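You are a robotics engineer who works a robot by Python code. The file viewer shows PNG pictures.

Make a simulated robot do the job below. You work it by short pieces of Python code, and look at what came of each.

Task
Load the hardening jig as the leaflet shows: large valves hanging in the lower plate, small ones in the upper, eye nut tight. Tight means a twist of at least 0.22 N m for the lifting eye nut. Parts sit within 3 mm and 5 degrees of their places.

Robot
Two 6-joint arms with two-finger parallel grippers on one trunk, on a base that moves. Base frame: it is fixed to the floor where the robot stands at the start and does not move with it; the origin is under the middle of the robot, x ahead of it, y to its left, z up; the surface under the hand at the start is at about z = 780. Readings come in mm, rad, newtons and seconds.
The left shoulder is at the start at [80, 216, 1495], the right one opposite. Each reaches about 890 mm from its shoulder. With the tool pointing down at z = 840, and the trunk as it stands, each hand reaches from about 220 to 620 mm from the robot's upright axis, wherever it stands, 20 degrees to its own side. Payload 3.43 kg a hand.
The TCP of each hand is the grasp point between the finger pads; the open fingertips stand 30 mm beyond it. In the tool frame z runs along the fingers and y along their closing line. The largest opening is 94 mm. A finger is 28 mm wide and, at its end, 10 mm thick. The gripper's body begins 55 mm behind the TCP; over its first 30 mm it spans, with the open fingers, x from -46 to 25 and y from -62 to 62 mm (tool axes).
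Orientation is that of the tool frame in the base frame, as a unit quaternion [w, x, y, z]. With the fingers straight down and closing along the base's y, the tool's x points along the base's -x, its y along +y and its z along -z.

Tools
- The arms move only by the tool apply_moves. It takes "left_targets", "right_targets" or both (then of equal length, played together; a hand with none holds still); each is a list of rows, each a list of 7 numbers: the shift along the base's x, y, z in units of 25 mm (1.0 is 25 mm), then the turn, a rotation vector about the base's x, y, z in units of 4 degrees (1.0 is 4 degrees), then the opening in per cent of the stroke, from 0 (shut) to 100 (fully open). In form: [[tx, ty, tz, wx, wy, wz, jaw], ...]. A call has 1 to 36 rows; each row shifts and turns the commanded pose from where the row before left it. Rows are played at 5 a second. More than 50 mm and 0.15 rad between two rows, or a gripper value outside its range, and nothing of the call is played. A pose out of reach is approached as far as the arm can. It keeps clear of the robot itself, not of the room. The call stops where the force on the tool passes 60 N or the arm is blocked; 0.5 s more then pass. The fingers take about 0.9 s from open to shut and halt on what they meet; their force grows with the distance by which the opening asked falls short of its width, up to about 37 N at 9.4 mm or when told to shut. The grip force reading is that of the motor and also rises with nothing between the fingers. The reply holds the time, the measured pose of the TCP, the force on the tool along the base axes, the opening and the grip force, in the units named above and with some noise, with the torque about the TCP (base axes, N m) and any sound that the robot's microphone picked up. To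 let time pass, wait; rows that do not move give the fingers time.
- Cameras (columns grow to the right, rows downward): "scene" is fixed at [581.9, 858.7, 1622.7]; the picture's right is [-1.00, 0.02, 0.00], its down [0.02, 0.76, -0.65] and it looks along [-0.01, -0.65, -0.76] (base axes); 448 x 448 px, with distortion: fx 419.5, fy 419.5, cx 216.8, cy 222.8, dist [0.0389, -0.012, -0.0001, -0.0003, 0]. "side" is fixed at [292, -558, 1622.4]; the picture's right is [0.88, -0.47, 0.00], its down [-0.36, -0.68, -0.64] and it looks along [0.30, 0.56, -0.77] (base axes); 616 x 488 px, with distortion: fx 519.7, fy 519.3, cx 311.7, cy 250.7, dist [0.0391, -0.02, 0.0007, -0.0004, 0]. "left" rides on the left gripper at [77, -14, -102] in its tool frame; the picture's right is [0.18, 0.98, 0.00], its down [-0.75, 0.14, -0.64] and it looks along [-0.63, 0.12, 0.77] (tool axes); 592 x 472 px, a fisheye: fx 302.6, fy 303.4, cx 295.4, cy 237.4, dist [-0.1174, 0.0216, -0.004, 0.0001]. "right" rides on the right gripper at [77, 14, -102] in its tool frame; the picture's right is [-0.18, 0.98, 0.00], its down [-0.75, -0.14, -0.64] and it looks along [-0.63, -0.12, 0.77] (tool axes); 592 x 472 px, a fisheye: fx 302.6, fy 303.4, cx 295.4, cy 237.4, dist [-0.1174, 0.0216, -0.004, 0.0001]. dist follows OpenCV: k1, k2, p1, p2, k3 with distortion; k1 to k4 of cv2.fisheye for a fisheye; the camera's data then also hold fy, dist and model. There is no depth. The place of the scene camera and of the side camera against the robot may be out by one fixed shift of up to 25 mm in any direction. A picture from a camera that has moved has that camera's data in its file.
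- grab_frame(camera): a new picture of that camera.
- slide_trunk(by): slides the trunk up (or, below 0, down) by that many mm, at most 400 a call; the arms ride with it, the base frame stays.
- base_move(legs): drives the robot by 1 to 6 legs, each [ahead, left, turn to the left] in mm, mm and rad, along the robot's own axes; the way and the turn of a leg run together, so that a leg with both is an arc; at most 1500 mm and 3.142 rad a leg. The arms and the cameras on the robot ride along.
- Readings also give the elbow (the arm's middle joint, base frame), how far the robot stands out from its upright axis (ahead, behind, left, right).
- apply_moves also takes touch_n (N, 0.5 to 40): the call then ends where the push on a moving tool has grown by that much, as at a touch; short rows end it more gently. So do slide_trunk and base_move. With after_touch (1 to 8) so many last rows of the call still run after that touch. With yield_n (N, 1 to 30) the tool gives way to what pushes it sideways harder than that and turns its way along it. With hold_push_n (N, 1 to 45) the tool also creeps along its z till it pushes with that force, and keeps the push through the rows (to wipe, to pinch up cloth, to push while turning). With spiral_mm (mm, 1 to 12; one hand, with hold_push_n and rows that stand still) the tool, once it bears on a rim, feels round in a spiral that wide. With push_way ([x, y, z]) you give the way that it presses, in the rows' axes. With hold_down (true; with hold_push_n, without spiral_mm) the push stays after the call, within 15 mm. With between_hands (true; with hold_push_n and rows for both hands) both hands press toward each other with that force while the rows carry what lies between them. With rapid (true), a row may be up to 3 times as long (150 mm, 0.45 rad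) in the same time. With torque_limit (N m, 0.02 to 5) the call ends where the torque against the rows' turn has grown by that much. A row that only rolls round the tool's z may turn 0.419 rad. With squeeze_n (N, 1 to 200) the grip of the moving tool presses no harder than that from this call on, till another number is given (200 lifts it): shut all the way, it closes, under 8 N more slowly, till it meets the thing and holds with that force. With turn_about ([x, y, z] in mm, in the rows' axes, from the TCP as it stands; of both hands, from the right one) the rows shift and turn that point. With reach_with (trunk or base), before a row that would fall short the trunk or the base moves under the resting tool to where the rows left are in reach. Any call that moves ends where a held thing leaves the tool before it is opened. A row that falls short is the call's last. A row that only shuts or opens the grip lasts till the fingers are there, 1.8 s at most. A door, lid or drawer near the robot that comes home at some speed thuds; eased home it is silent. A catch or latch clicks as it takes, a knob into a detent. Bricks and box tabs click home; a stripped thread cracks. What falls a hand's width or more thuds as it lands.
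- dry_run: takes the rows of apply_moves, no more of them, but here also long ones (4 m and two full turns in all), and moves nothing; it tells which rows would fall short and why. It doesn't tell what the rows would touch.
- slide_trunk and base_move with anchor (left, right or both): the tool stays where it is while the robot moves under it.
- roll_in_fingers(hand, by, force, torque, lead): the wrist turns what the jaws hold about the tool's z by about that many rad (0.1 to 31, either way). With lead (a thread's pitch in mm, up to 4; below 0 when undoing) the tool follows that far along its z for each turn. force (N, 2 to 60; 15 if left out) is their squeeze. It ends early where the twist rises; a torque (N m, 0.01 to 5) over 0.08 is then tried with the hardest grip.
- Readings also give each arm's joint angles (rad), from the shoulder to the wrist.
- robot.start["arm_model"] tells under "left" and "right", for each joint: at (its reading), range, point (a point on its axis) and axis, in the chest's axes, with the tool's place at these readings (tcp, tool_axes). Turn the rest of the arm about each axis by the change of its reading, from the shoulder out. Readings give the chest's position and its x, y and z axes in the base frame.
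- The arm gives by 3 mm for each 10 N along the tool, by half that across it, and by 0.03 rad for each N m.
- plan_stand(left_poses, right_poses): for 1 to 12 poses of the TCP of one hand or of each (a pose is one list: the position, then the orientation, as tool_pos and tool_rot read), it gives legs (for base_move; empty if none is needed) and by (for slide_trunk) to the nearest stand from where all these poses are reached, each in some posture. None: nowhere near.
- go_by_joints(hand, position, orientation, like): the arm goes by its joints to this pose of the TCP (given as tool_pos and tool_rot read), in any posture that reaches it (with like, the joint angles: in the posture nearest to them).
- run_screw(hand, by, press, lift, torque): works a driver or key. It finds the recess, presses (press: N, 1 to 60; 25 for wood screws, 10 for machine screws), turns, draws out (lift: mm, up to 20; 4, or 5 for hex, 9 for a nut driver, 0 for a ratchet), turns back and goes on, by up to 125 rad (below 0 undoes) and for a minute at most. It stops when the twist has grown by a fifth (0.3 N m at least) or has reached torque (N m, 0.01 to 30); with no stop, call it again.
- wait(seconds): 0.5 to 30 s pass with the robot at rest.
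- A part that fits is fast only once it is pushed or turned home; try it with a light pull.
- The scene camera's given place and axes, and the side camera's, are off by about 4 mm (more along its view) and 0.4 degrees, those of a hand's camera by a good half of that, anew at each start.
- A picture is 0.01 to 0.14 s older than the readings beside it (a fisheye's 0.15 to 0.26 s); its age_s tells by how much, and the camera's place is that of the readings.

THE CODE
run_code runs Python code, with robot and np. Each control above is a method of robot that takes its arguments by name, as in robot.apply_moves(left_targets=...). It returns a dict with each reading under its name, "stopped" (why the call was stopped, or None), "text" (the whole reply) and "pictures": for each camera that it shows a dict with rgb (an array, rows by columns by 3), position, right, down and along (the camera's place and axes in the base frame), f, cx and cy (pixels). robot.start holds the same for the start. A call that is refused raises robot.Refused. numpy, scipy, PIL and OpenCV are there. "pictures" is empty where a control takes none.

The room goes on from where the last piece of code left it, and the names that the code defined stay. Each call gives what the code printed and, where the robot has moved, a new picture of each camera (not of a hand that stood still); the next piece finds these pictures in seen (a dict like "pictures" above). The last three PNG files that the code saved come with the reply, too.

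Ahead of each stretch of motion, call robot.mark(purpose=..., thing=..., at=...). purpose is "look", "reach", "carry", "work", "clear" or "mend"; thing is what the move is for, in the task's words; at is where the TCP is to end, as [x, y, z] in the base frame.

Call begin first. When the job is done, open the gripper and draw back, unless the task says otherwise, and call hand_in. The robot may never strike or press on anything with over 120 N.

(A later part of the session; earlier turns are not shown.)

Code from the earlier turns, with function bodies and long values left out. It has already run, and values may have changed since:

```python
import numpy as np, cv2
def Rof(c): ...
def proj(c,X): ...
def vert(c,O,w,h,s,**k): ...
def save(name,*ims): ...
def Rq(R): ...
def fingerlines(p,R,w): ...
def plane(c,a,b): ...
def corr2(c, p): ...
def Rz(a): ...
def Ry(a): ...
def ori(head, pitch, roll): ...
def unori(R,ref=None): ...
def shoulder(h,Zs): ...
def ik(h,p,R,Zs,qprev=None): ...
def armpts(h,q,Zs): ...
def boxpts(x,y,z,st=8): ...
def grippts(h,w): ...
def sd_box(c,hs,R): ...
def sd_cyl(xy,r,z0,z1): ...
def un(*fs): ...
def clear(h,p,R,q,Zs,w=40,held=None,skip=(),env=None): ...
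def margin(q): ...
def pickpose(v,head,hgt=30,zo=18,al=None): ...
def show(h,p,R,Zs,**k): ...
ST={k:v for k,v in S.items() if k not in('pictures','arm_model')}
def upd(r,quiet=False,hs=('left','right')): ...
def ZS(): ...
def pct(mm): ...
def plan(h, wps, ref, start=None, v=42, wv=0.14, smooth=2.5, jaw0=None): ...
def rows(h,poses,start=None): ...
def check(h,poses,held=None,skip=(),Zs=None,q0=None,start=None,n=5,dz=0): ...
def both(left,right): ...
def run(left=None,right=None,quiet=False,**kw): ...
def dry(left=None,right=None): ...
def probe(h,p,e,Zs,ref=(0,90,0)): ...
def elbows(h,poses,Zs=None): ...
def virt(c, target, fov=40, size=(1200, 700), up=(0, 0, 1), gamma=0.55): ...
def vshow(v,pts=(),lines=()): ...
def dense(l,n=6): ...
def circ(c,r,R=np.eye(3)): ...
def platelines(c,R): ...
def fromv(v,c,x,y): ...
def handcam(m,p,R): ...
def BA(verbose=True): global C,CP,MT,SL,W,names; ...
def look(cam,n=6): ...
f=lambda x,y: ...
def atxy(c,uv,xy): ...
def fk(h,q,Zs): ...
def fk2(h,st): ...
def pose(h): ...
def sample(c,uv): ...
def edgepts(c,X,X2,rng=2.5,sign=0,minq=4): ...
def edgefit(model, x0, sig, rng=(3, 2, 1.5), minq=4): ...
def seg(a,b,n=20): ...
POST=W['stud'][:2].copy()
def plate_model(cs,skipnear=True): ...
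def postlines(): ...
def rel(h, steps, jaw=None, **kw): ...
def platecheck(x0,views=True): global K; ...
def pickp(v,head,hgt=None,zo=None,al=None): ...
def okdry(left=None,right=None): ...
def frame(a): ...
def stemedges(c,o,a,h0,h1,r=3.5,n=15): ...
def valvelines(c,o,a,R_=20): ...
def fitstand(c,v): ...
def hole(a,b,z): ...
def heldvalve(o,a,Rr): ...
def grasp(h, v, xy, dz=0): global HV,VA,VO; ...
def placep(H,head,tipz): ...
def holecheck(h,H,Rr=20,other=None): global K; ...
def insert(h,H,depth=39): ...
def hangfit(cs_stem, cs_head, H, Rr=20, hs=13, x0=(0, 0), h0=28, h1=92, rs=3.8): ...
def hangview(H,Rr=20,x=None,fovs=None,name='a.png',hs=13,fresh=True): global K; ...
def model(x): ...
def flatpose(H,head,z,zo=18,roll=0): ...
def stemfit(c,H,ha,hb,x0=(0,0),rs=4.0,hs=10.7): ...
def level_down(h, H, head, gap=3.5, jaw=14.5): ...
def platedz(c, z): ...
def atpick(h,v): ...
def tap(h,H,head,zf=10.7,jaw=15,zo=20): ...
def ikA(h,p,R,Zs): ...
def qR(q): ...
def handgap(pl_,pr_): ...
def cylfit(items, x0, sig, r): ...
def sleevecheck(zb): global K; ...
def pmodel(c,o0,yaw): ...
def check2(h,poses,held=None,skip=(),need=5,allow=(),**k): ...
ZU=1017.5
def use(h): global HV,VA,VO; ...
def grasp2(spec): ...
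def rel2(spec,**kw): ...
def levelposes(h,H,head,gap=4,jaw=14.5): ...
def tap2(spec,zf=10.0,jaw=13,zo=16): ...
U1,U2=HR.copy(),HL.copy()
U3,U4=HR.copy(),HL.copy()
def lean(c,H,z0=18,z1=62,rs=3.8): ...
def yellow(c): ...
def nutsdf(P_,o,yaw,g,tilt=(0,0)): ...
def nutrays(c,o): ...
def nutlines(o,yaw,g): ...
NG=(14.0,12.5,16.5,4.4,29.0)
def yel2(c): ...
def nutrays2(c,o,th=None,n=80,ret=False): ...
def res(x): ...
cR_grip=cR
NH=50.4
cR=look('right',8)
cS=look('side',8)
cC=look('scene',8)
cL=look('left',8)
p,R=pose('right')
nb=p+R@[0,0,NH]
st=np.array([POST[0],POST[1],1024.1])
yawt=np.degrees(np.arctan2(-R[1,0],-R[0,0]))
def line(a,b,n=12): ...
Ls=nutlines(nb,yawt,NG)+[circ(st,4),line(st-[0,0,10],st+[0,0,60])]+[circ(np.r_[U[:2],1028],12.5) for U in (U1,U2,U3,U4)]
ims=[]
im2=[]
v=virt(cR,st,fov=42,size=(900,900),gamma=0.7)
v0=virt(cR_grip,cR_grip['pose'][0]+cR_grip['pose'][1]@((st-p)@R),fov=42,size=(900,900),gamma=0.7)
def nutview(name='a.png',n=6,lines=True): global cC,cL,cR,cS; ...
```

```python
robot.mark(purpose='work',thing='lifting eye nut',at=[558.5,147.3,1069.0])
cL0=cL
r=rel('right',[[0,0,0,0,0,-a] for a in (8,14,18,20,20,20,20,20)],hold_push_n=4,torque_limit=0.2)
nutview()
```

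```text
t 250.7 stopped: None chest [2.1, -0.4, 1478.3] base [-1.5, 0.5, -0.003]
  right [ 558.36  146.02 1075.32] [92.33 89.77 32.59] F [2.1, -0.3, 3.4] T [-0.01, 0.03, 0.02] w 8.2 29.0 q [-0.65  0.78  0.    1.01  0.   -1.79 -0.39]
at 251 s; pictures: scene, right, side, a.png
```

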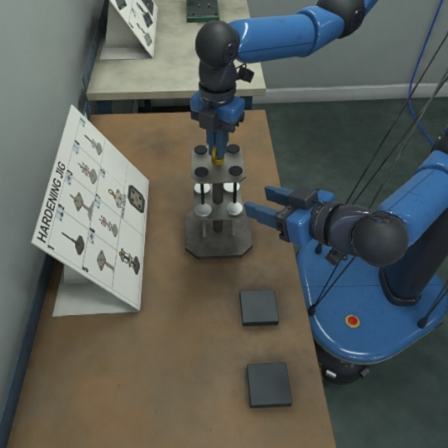

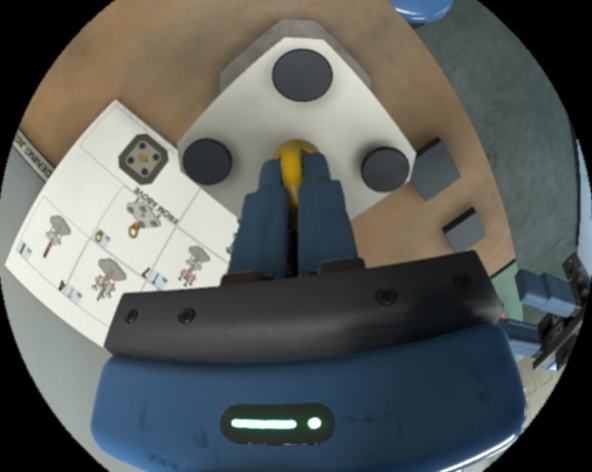

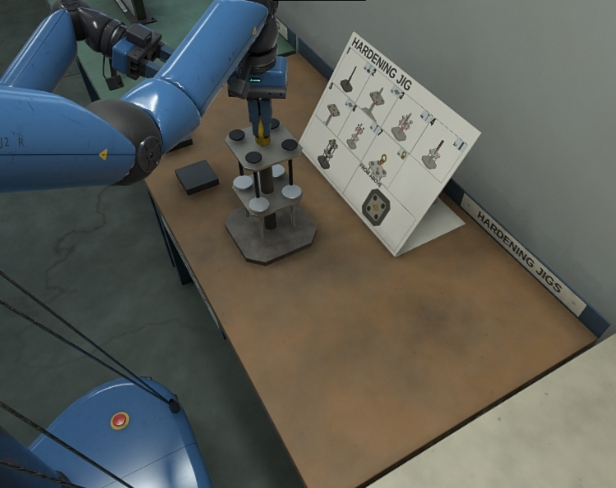

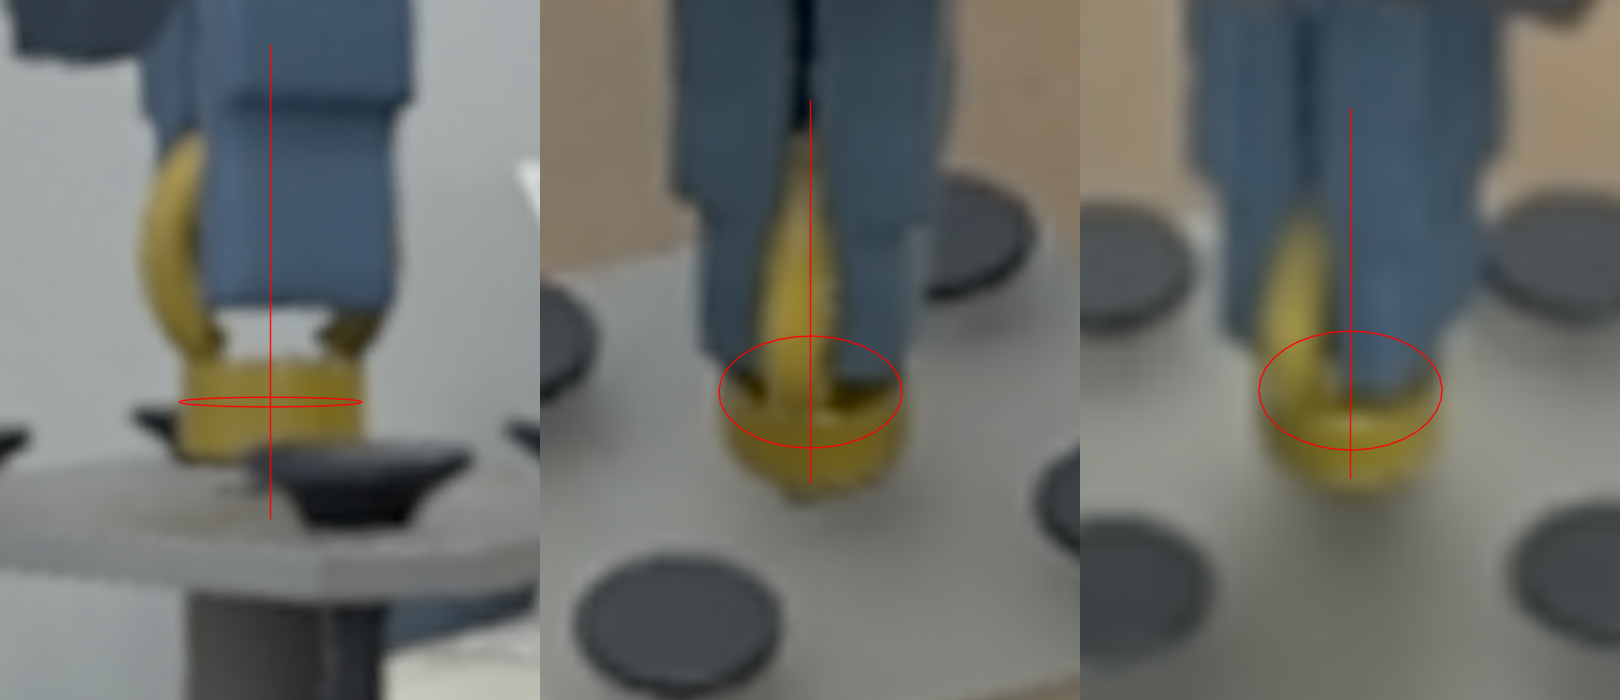

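```python
def nutz(c):
    # height of the collar's top edge and lateral centre in the left camera
    d=st-c['position']; d[2]=0; d/=np.linalg.norm(d); e=np.array([d[1],-d[0],0])
    zs=np.arange(1026,1042,0.1); us=np.arange(-4,5.1,0.5)
    X=np.r_[st[:2],0]+us[None,:,None]*e+zs[:,None,None]*np.array([0,0,1.])
    uv=proj(c,X.reshape(-1,3)).reshape(X.shape[:2]+(2,)).astype(np.float32)
    I=cv2.remap(c['flt'].astype(np.float32),uv[...,0],uv[...,1],cv2.INTER_CUBIC).mean(1); y=(I[:,0]+I[:,1])/2-I[:,2]
    k=np.where(y>y.max()/2)[0][-1]; return round(float(zs[k]),2)
print(nutz(cL0),nutz(cL))
r=rel('right',[[0,0,0,0,0,-a] for a in (12,20,22,22,22,22,22,22,14,8)],hold_push_n=4,torque_limit=0.2)
nutview(); print(nutz(cL), ST["right joints allow a turn about the tool's z of"])
```

```text
1038.0 1037.3
t 253.4 stopped: None chest [2.1, -0.8, 1478.3] base [-1.5, 0.5, -0.003]
  right [ 558.25  146.71 1074.93] [-85.94  89.84  40.48] F [2.3, -2.1, 3.5] T [-0.01, 0.01, 0.01] w 8.2 29.0 q [-0.65  0.78  0.    1.   -0.   -1.79  2.86]
1036.4 [0.0, -5.76]
at 253 s; pictures: scene, right, side, a.png
```

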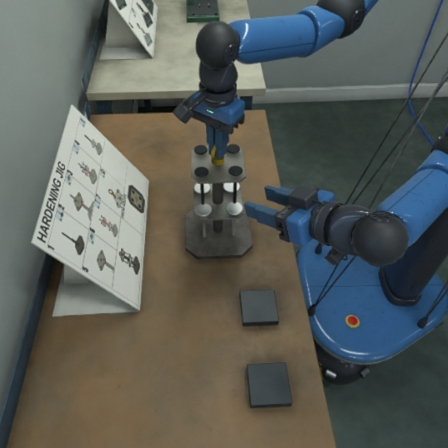

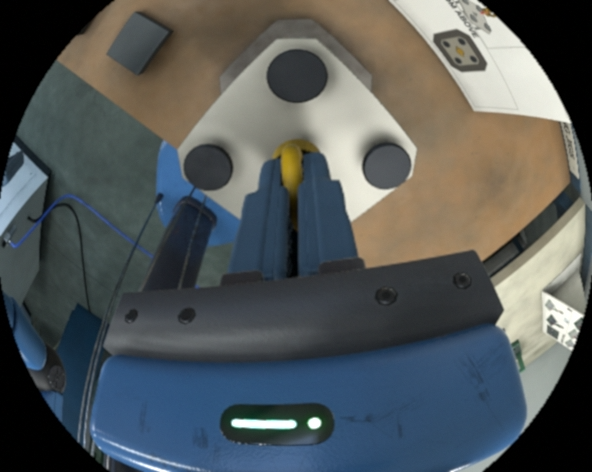

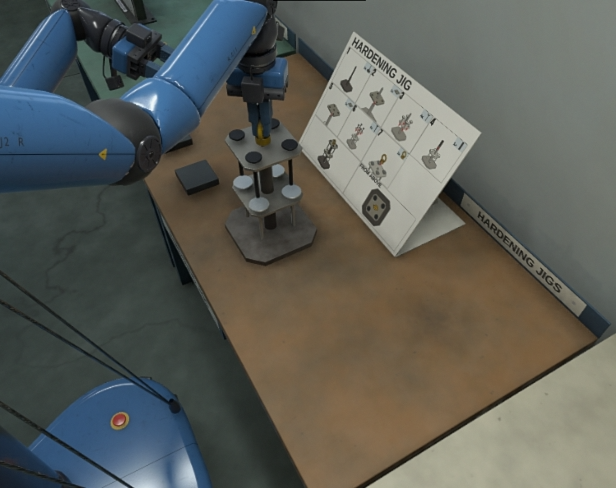

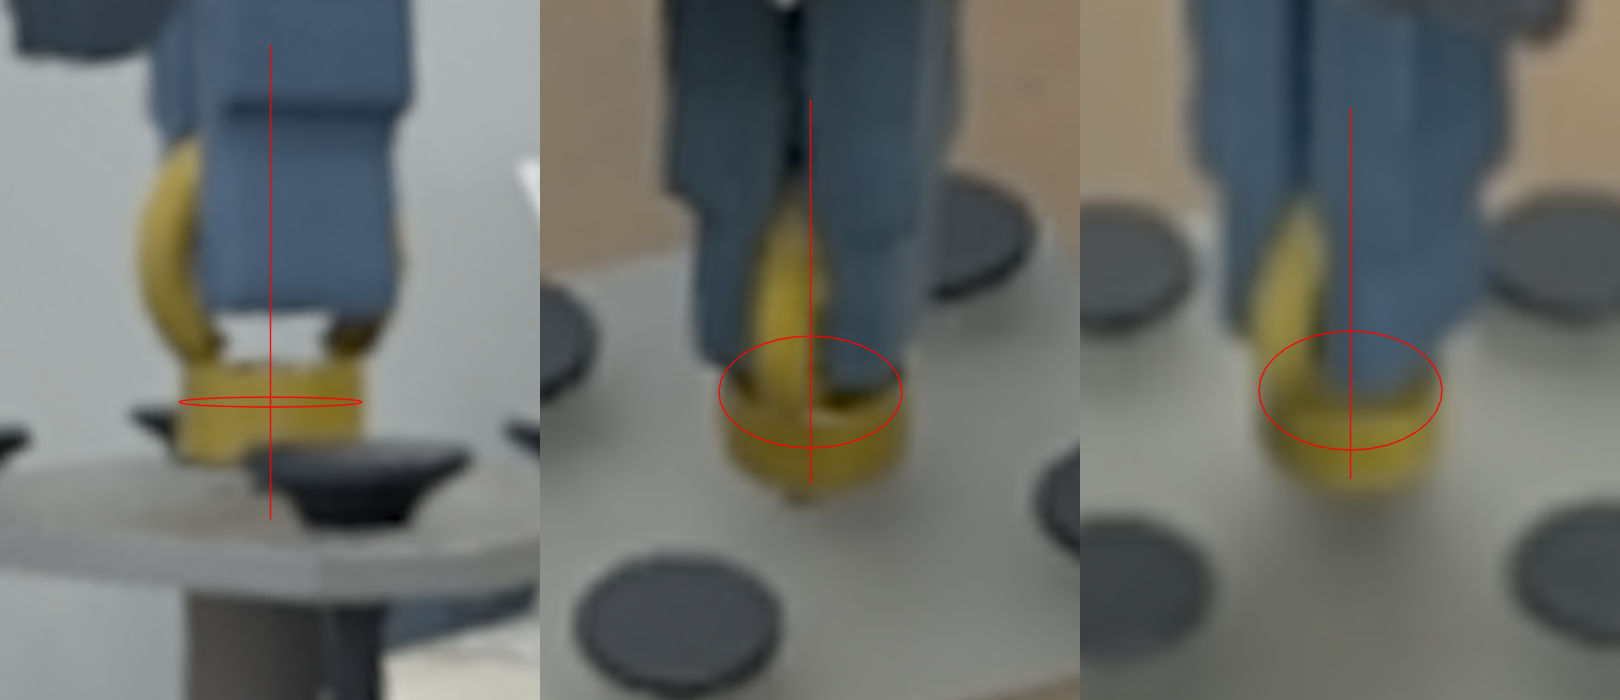

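```python
def back(shift=(0,0,0)):
    steps=[[0,0,0],list(shift)+[0,0,8]]+[[0,0,0,0,0,a] for a in (20,23,23,23,23,23,23,14)]+[[0,0,0]]
    return rel('right',steps,jaw=[58]*9+[36,0])
def fwd(tl=0.2):
    return rel('right',[[0,0,0,0,0,-a] for a in (12,20,22,22,22,22,22,22,16)],jaw=0,hold_push_n=4,torque_limit=tl)
r=back((0.3,-0.15,0.3))
if not r['stopped'] and 7<ST['right_grip_width']<10 and np.linalg.norm(ST['right_force'])<12:
    r=fwd(0.15)
nutview(); print(nutz(cL))
```

```text
t 258.4 stopped: None chest [2.4, -0.2, 1478.3] base [-1.4, 0.5, -0.003]
  right [ 558.46  146.87 1074.95] [63.82 89.63 10.03] F [2.8, -0.3, 1.6] T [-0.04, -0.02, 0.0] w 8.3 28.0 q [-0.65  0.78  0.    1.01  0.   -1.78 -0.29]
t 260.9 stopped: None chest [2.3, -0.3, 1478.3] base [-1.5, 0.5, -0.003]
  right [ 558.36  146.83 1073.34] [-66.99  89.79  58.98] F [3.0, 0.1, 3.1] T [-0.1, 0.21, 0.06] w 8.2 27.7 q [-0.65  0.78  0.    1.   -0.   -1.78  2.85]
1036.2
at 261 s; pictures: scene, side, a.png
```

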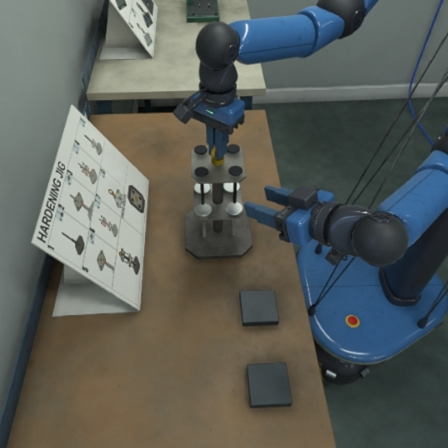

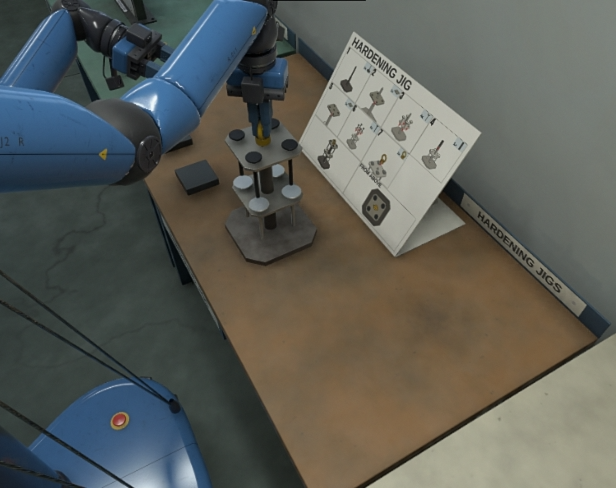

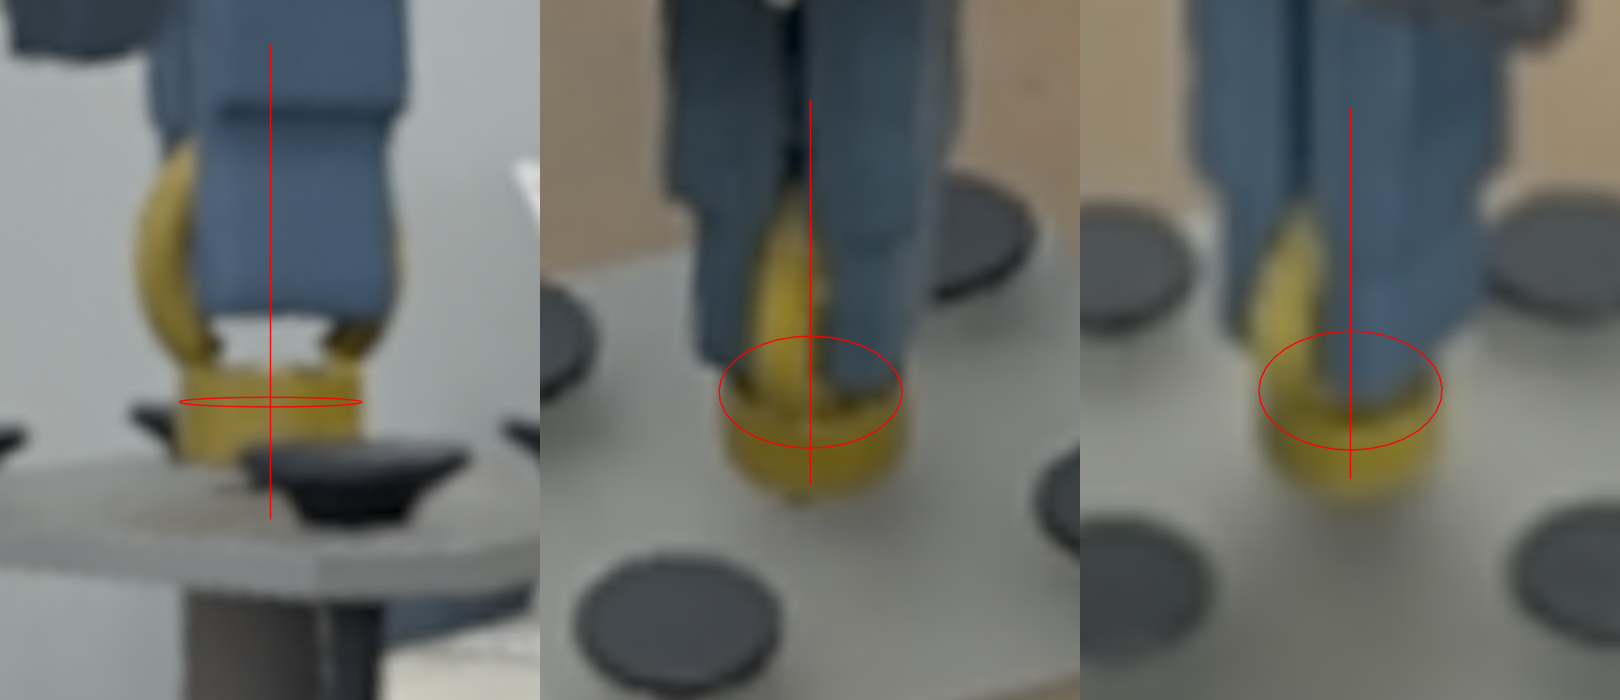

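```python
def nutrel(c):
    # collar top against the near valve head's top, both in the left camera
    d=st-c['position']; d[2]=0; d/=np.linalg.norm(d); e=np.array([d[1],-d[0],0])
    def prof(us,zs):
        X=np.r_[st[:2],0]+us[None,:,None]*e+zs[:,None,None]*np.array([0,0,1.])
        uv=proj(c,X.reshape(-1,3)).reshape(X.shape[:2]+(2,)).astype(np.float32)
        return cv2.remap(c['flt'].astype(np.float32),uv[...,0],uv[...,1],cv2.INTER_CUBIC).mean(1)
    zs=np.arange(1027,1040,0.05); I=prof(np.arange(-4,5.1,0.5),zs)[:,2]; k=np.where(I>(I.max()+I[:20].mean())/2)[0][0]; a=zs[k]
    zs=np.arange(1022,1030,0.05); I=prof(np.arange(17,25,0.5),zs)[:,2]; k=np.where(I>(I.max()+I.min())/2)[0][0]
    return round(float(a),2),round(float(a-zs[k]),2)
print(nutrel(cL0),nutrel(cL))
def cycle(tl=0.15):
    F=np.array(ST['right_force']); sh=np.clip(F[:2]*0.1,-0.4,0.4)
    r=back((sh[0],sh[1],0.0))
    if r['stopped'] or not 7<ST['right_grip_width']<10 or np.linalg.norm(ST['right_force'])>12: print('odd grip'); return False
    r=fwd(tl); print(nutrel(look('left',6)))
    return not r['stopped']
for i in range(3):
    if not cycle(): break
nutview()
```

```text
(1038.3, 13.75) (1036.8, 12.05)
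t 265.7 stopped: None chest [2.3, -0.2, 1478.3] base [-1.5, 0.5, -0.003]
  right [ 558.64  146.89 1073.33] [55.82 89.72  1.95] F [2.3, 0.0, 3.6] T [-0.09, 0.09, 0.03] w 8.3 28.5 q [-0.65  0.78  0.    1.01  0.   -1.78 -0.29]
t 268.2 stopped: None chest [2.1, -0.8, 1478.3] base [-1.5, 0.5, -0.003]
  right [ 558.47  147.25 1073.71] [-95.55  89.83  30.47] F [2.6, -1.3, 3.4] T [-0.01, 0.09, 0.02] w 8.2 27.4 q [-0.65  0.79  0.    1.   -0.   -1.78  2.85]
(1036.8, 11.8)
t 272.8 stopped: None chest [1.8, -0.5, 1478.4] base [-1.4, 0.5, -0.003]
  right [ 558.61  147.37 1073.53] [85.99 89.68 31.88] F [3.6, -0.5, 3.6] T [-0.06, -0.04, -0.04] w 8.3 18.2 q [-0.65  0.78  0.    1.    0.   -1.78 -0.29]
t 275.3 stopped: None chest [1.9, -0.4, 1478.3] base [-1.5, 0.5, -0.003]
  right [ 558.57  147.5  1072.94] [-79.86  89.78  46.09] F [2.5, 0.1, 4.5] T [-0.08, 0.05, 0.04] w 8.2 28.3 q [-0.65  0.78  0.    0.99 -0.   -1.78  2.85]
(1036.25, 11.3)
t 279.8 stopped: None chest [1.8, -0.5, 1478.3] base [-1.5, 0.5, -0.003]
  right [ 558.89  147.65 1073.02] [107.36  89.86  53.41] F [1.8, -1.8, 4.4] T [0.01, -0.11, -0.01] w 8.2 27.8 q [-0.65  0.78  0.    0.99  0.   -1.78 -0.29]
t 282.4 stopped: None chest [0.1, -0.7, 1478.8] base [-1.6, 0.5, -0.003]
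  right [ 558.18  147.34 1073.09] [-101.31   89.73   24.76] F [-0.3, -2.1, 2.3] T [0.03, 0.0, 0.03] w 8.3 27.7 q [-0.65  0.79  0.    0.99 -0.   -1.78  2.85]
(1035.4, 10.25)
at 282 s; pictures: scene, side, a.png
```

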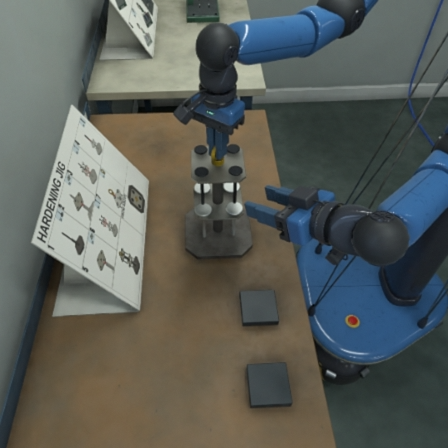

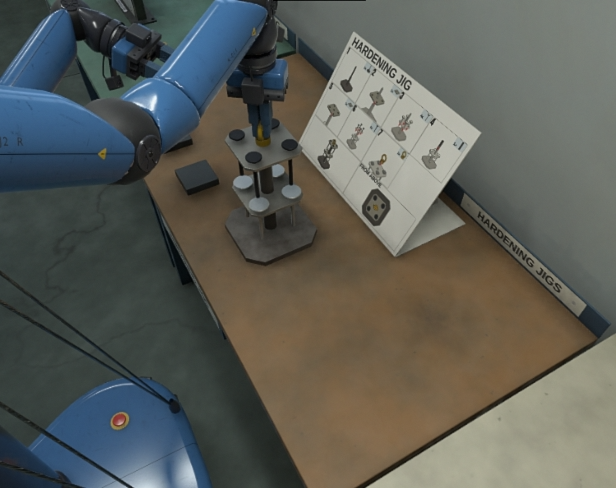

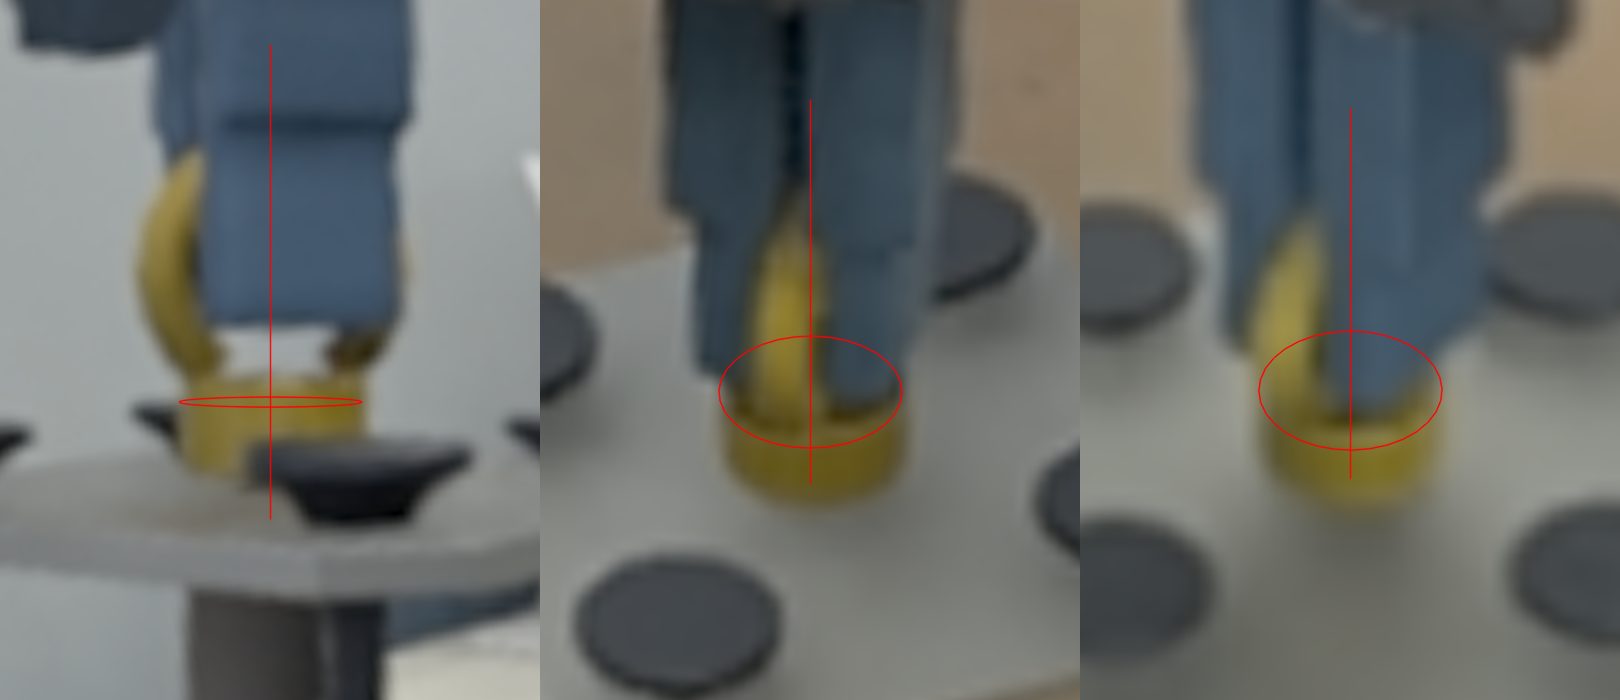

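```python
for i in range(2):
    if not cycle(0.12): break
nutview()
v=virt(cL,st+[0,0,0],fov=10,size=(1400,800),gamma=0.8); save('b.png',vshow(v))
```

```text
t 286.9 stopped: None chest [0.1, -0.3, 1478.6] base [-1.5, 0.5, -0.003]
  right [ 558.9   147.5  1072.62] [149.4   89.88  95.16] F [2.1, -1.1, 2.1] T [0.0, 0.09, 0.04] w 8.3 28.5 q [-0.65  0.79  0.    0.99  0.   -1.78 -0.3 ]
t 289.4 stopped: None chest [-0.7, -0.4, 1478.9] base [-1.5, 0.5, -0.003]
  right [ 557.08  146.38 1072.06] [-110.28   89.93   15.92] F [0.3, -5.1, 3.2] T [0.05, 0.04, 0.01] w 8.2 28.3 q [-0.65  0.78  0.    0.99 -0.   -1.78  2.85]
(1035.2, 9.95)
t 294.6 stopped: None chest [0.1, -0.9, 1479.3] base [-1.5, 0.5, -0.003]
  right [ 557.99  146.45 1072.56] [63.67 89.63  9.8 ] F [1.9, -0.2, 3.6] T [-0.08, 0.12, 0.02] w 8.3 28.2 q [-0.65  0.78  0.    1.    0.   -1.78 -0.29]
t 297.1 stopped: None chest [0.3, -0.8, 1479.3] base [-1.5, 0.5, -0.003]
  right [ 557.55  147.5  1070.69] [-119.21   89.77    7.21] F [2.3, -0.4, 2.8] T [0.0, 0.06, 0.03] w 8.2 28.6 q [-0.65  0.78  0.    0.99 -0.   -1.78  2.86]
(1035.0, 9.4)
at 297 s; pictures: scene, side, a.png, b.png
```

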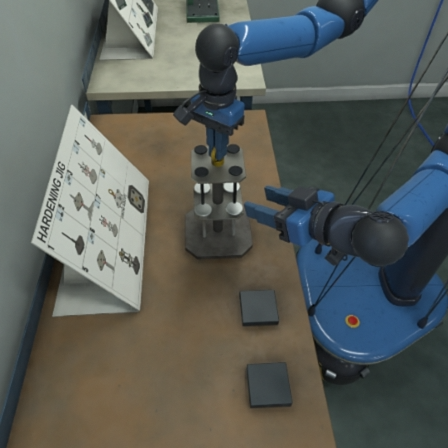

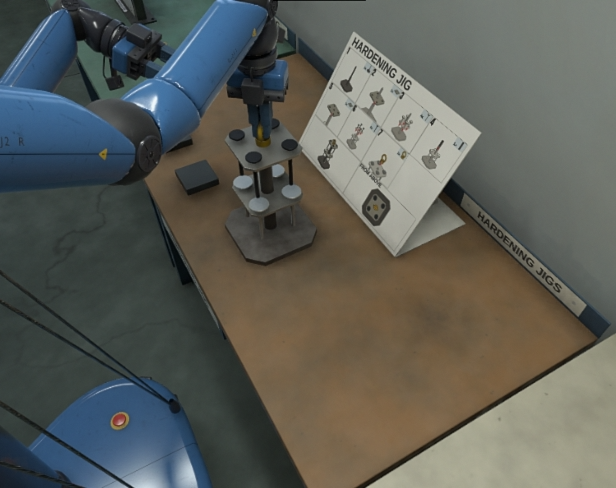

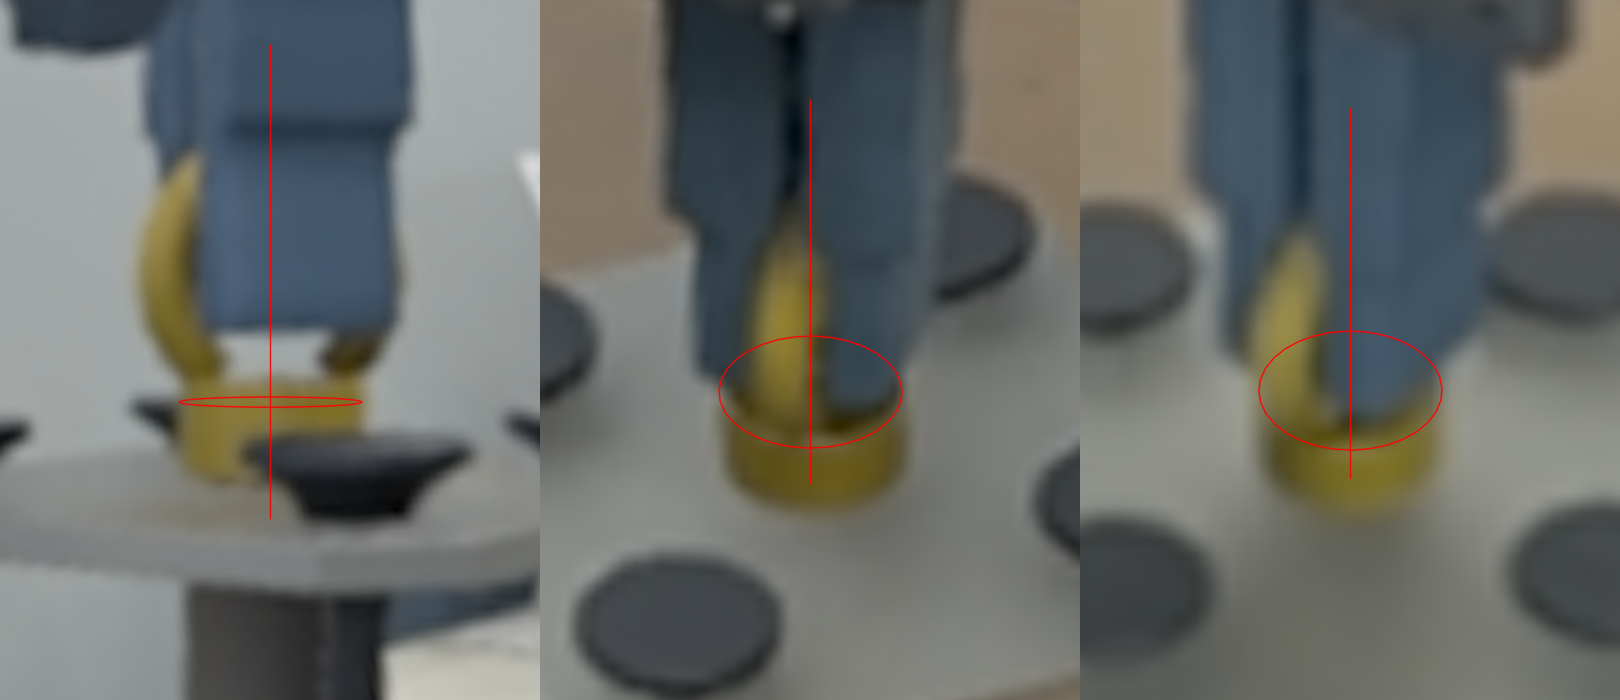

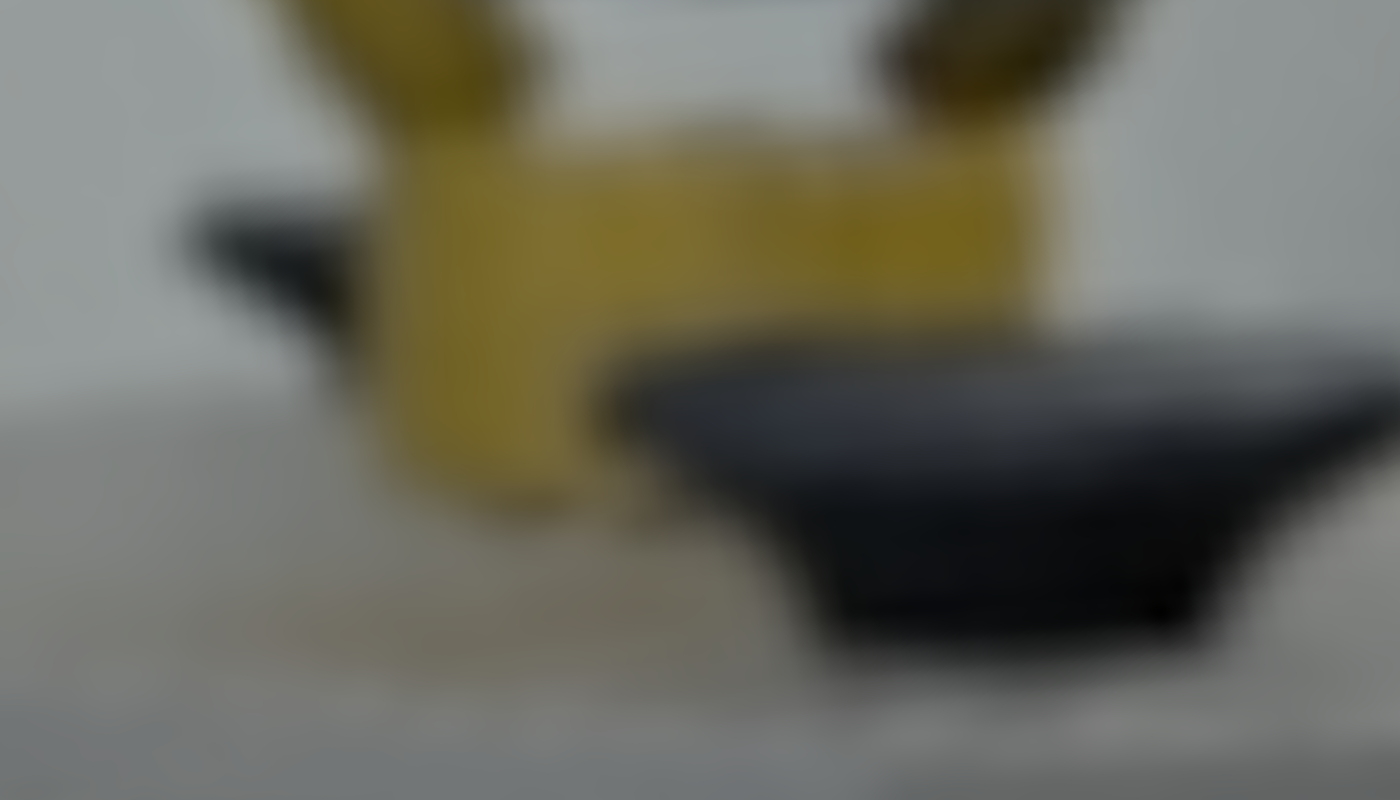

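```python
def fwd(tl=0.12):
    return rel('right',[[0,0,0,0,0,-12]]*15,jaw=0,hold_push_n=4,torque_limit=tl)
for i in range(3):
    if not cycle(0.12): break
    if ST['right_torque'][2]>0.1: break
nutview()
```

```text
t 301.3 stopped: None chest [-0.2, -1.0, 1479.3] base [-1.5, 0.5, -0.003]
  right [ 557.35  147.05 1070.28] [70.08 89.73 16.14] F [0.9, -0.5, 4.0] T [-0.07, 0.08, 0.02] w 8.3 28.6 q [-0.65  0.78  0.    1.    0.   -1.77 -0.29]
t 304.8 stopped: None chest [-0.2, -0.9, 1479.3] base [-1.5, 0.5, -0.003]
  right [ 557.72  146.6  1069.65] [-100.49   89.8    25.69] F [1.7, -1.2, 4.6] T [0.06, 0.02, 0.03] w 8.3 27.8 q [-0.65  0.78  0.    0.99 -0.   -1.77  2.85]
(1034.0, 8.3)
t 309.6 stopped: None chest [-0.3, -1.4, 1479.3] base [-1.5, 0.5, -0.003]
  right [ 557.79  146.26 1069.94] [47.1  89.79 -6.76] F [0.1, -1.3, 4.3] T [-0.09, 0.07, -0.01] w 8.3 28.1 q [-0.65  0.78  0.    0.99  0.   -1.77 -0.29]
t 313.1 stopped: None chest [-0.3, -1.4, 1479.3] base [-1.5, 0.5, -0.003]
  right [ 557.85  146.63 1069.38] [-63.05  89.86  62.91] F [1.3, -3.4, 4.6] T [-0.06, 0.05, 0.02] w 8.2 27.3 q [-0.65  0.79  0.    0.98 -0.   -1.77  2.85]
(1033.8, 8.15)
t 317.9 stopped: None chest [-0.0, -0.9, 1479.3] base [-1.5, 0.5, -0.003]
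  right [ 557.41  146.98 1070.38] [64.93 89.69 10.83] F [0.7, -1.1, 3.2] T [0.05, 0.0, 0.02] w 8.3 28.4 q [-0.65  0.78  0.    1.    0.   -1.77 -0.29]
t 319.5 stopped: stopped in row 6 (right hand): the torque grew by the amount asked; the commanded pose is now the measured one chest [-0.2, -0.6, 1479.2] base [-1.5, 0.5, -0.003]
  right [ 557.59  146.87 1070.34] [25.22 89.77 16.06] F [-0.3, -1.2, 0.8] T [0.02, -0.05, -0.04] w 8.3 28.3 q [-0.65  0.78  0.    1.   -0.   -1.77  0.49]
  > stopped in row 6 (right hand): the torque grew by the amount asked; the commanded pose is now the measured one
(1033.95, 7.95)
at 319 s; pictures: scene, right, side, a.png
```

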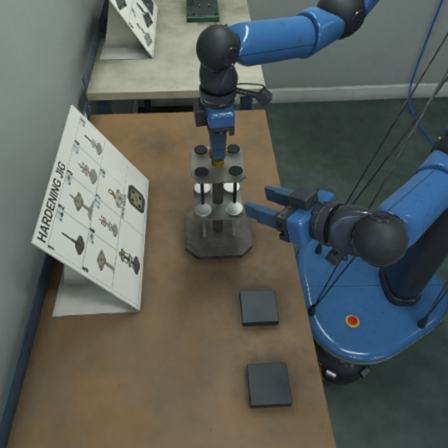

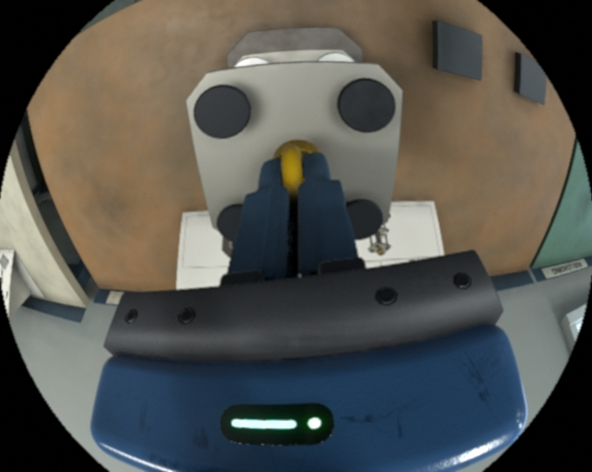

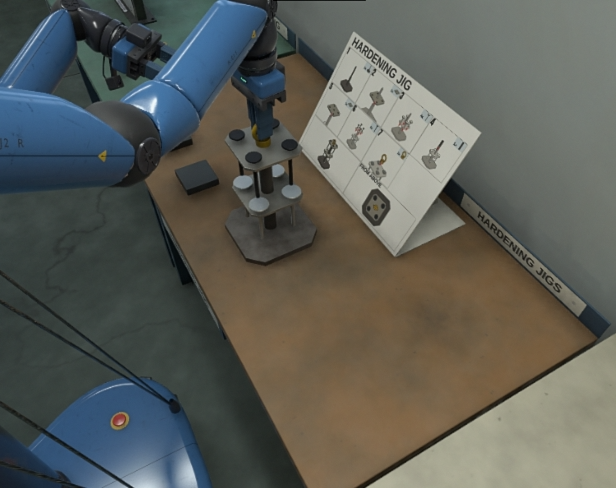

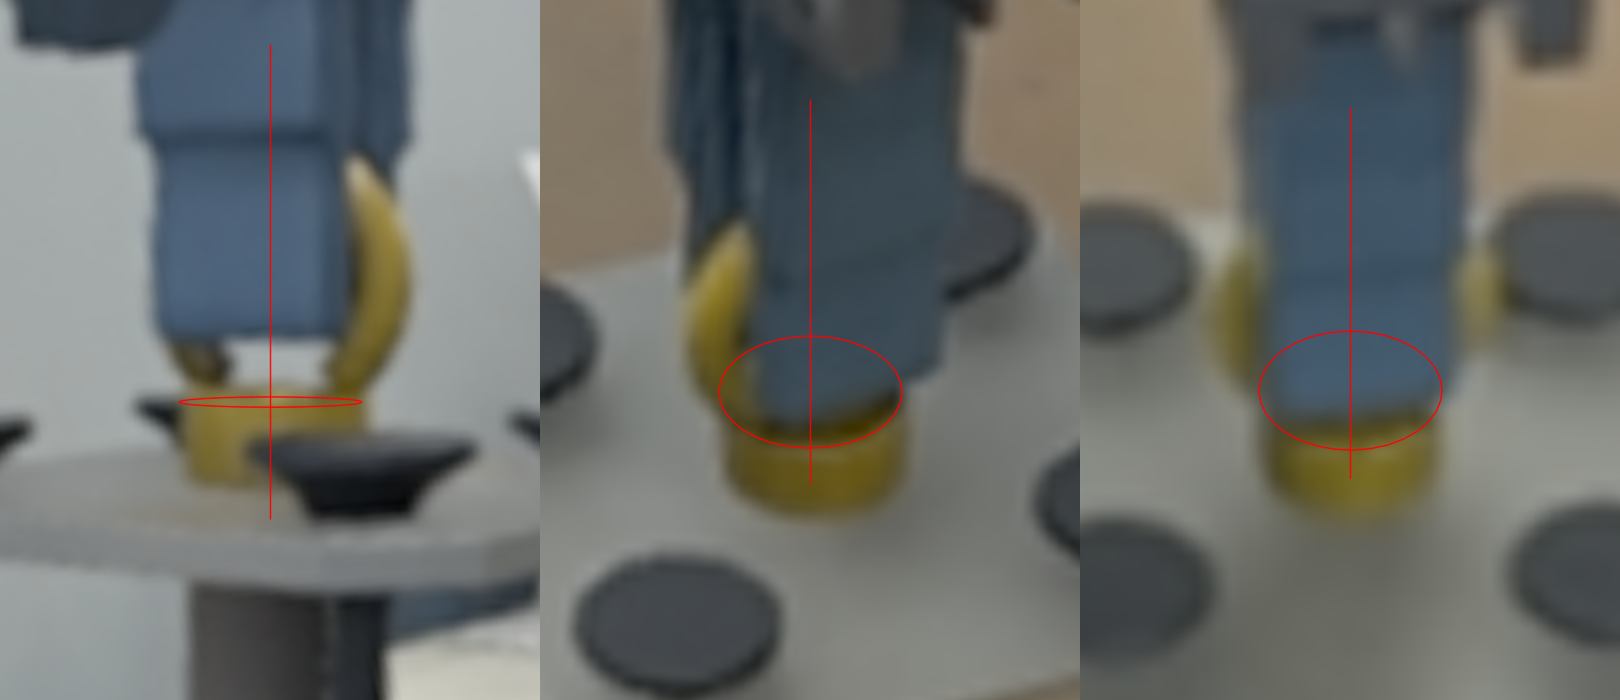

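```python
cR_t0=cR; cS_t0=cS
def yawT():
    R=pose('right')[1]; return round(float(np.degrees(np.arctan2(-R[1,0],-R[0,0]))),2)
print(yawT())
r=rel('right',[[0,0,0,0,0,-1.5]]*4,jaw=0,torque_limit=0.42)
print(yawT(),r['text'])
```

```text
9.16
t 321.2 stopped: None chest [-0.0, -0.6, 1479.2] base [-1.5, 0.5, -0.003]
  right [ 557.23  147.15 1070.32] [ 1.4  89.78 -2.75] F [-1.9, -0.7, -1.4] T [0.01, 0.05, 0.24] w 8.3 27.9 q [-0.65  0.78  0.    1.   -0.   -1.77  0.58]
4.14 clock: 321.2
left_tool_pos: [470.7, 337.6, 1088.0]
left_tool_rot: [0.531, 0.316, 0.755, -0.218]
left_force: [-0.2, -0.1, 0.3]
left_torque: [-0.02, 0.02, -0.02]
left_grip_width: 44.9
left_finger_force: 0.0
left_joint angles: [0.794, 0.019, 0.0, 1.792, 1.234, -1.658, -1.353]
left_elbow: [110.4, 247.0, 1117.8]
right_tool_pos: [557.4, 147.9, 1070.6]
right_tool_rot: [0.002, -0.036, 0.999, 0.0]
right_force: [-1.9, -0.7, -1.4]
right_torque: [0.01, 0.05, 0.24]
right_grip_width: 8.3
right_finger_force: 27.9
right_joint angles: [-0.651, 0.778, 0.0, 0.997, -0.002, -1.772, 0.578]
right_elbow: [302.0, -46.9, 1245.7]
right joints allow a turn about the tool's z of: [2.269, -3.491]
trunk travel left (down, up): [-811.0, 29.0]
robot x, y, heading: [-1.5, 0.5, -0.003]
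stands out: [611.0, 332.0, 538.0, 313.0]
chest position: [-0.0, -0.6, 1479.2]
chest axes: [[1.0, 0.0, -0.0002], [0.0, 1.0, -0.0001], [0.0002, 0.0001, 1.0]]
at 321 s; pictures: scene, right, side
```

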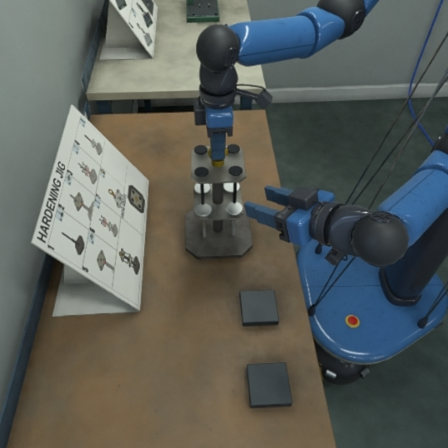

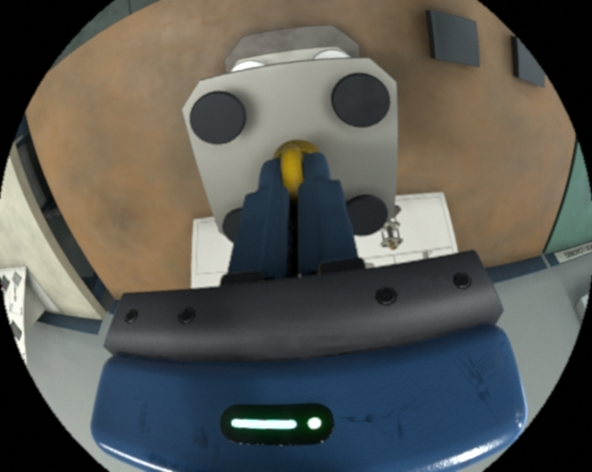

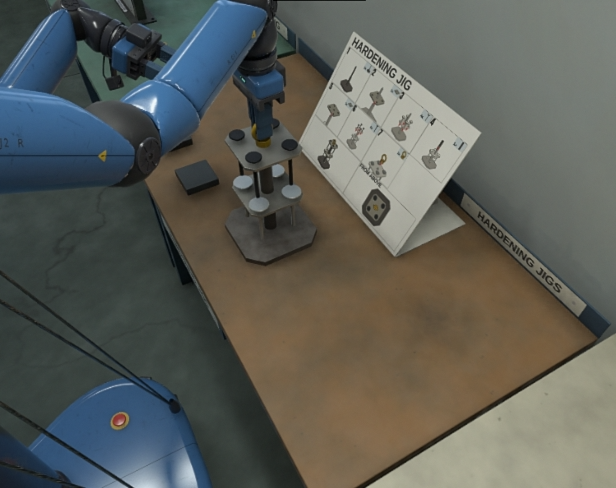

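```python
r=rel('right',[[0,0,0,0,0,-1.5]]*4,jaw=0,torque_limit=0.18)
print(yawT(),ST['right_torque'])
cR=look('right',6)
ims=[]
for c in (cR_t0,cR):
    v=virt(c,st,fov=60,size=(800,800),gamma=0.7)
    ims.append(vshow(v,lines=[circ(np.r_[U[:2],1028],14) for U in (U1,U2,U3,U4)]))
save('a.png',*ims)
```

```text
t 322.2 stopped: None chest [-0.0, -0.7, 1479.3] base [-1.5, 0.5, -0.003]
  right [ 557.11  147.03 1070.1 ] [-11.47  89.82  -9.54] F [-0.3, -1.2, -2.0] T [0.04, -0.03, 0.32] w 8.3 28.4 q [-0.65  0.78  0.    0.99 -0.   -1.77  0.68]
-1.93 [0.04, -0.03, 0.32]
at 322 s; pictures: scene, right, side, a.png
```

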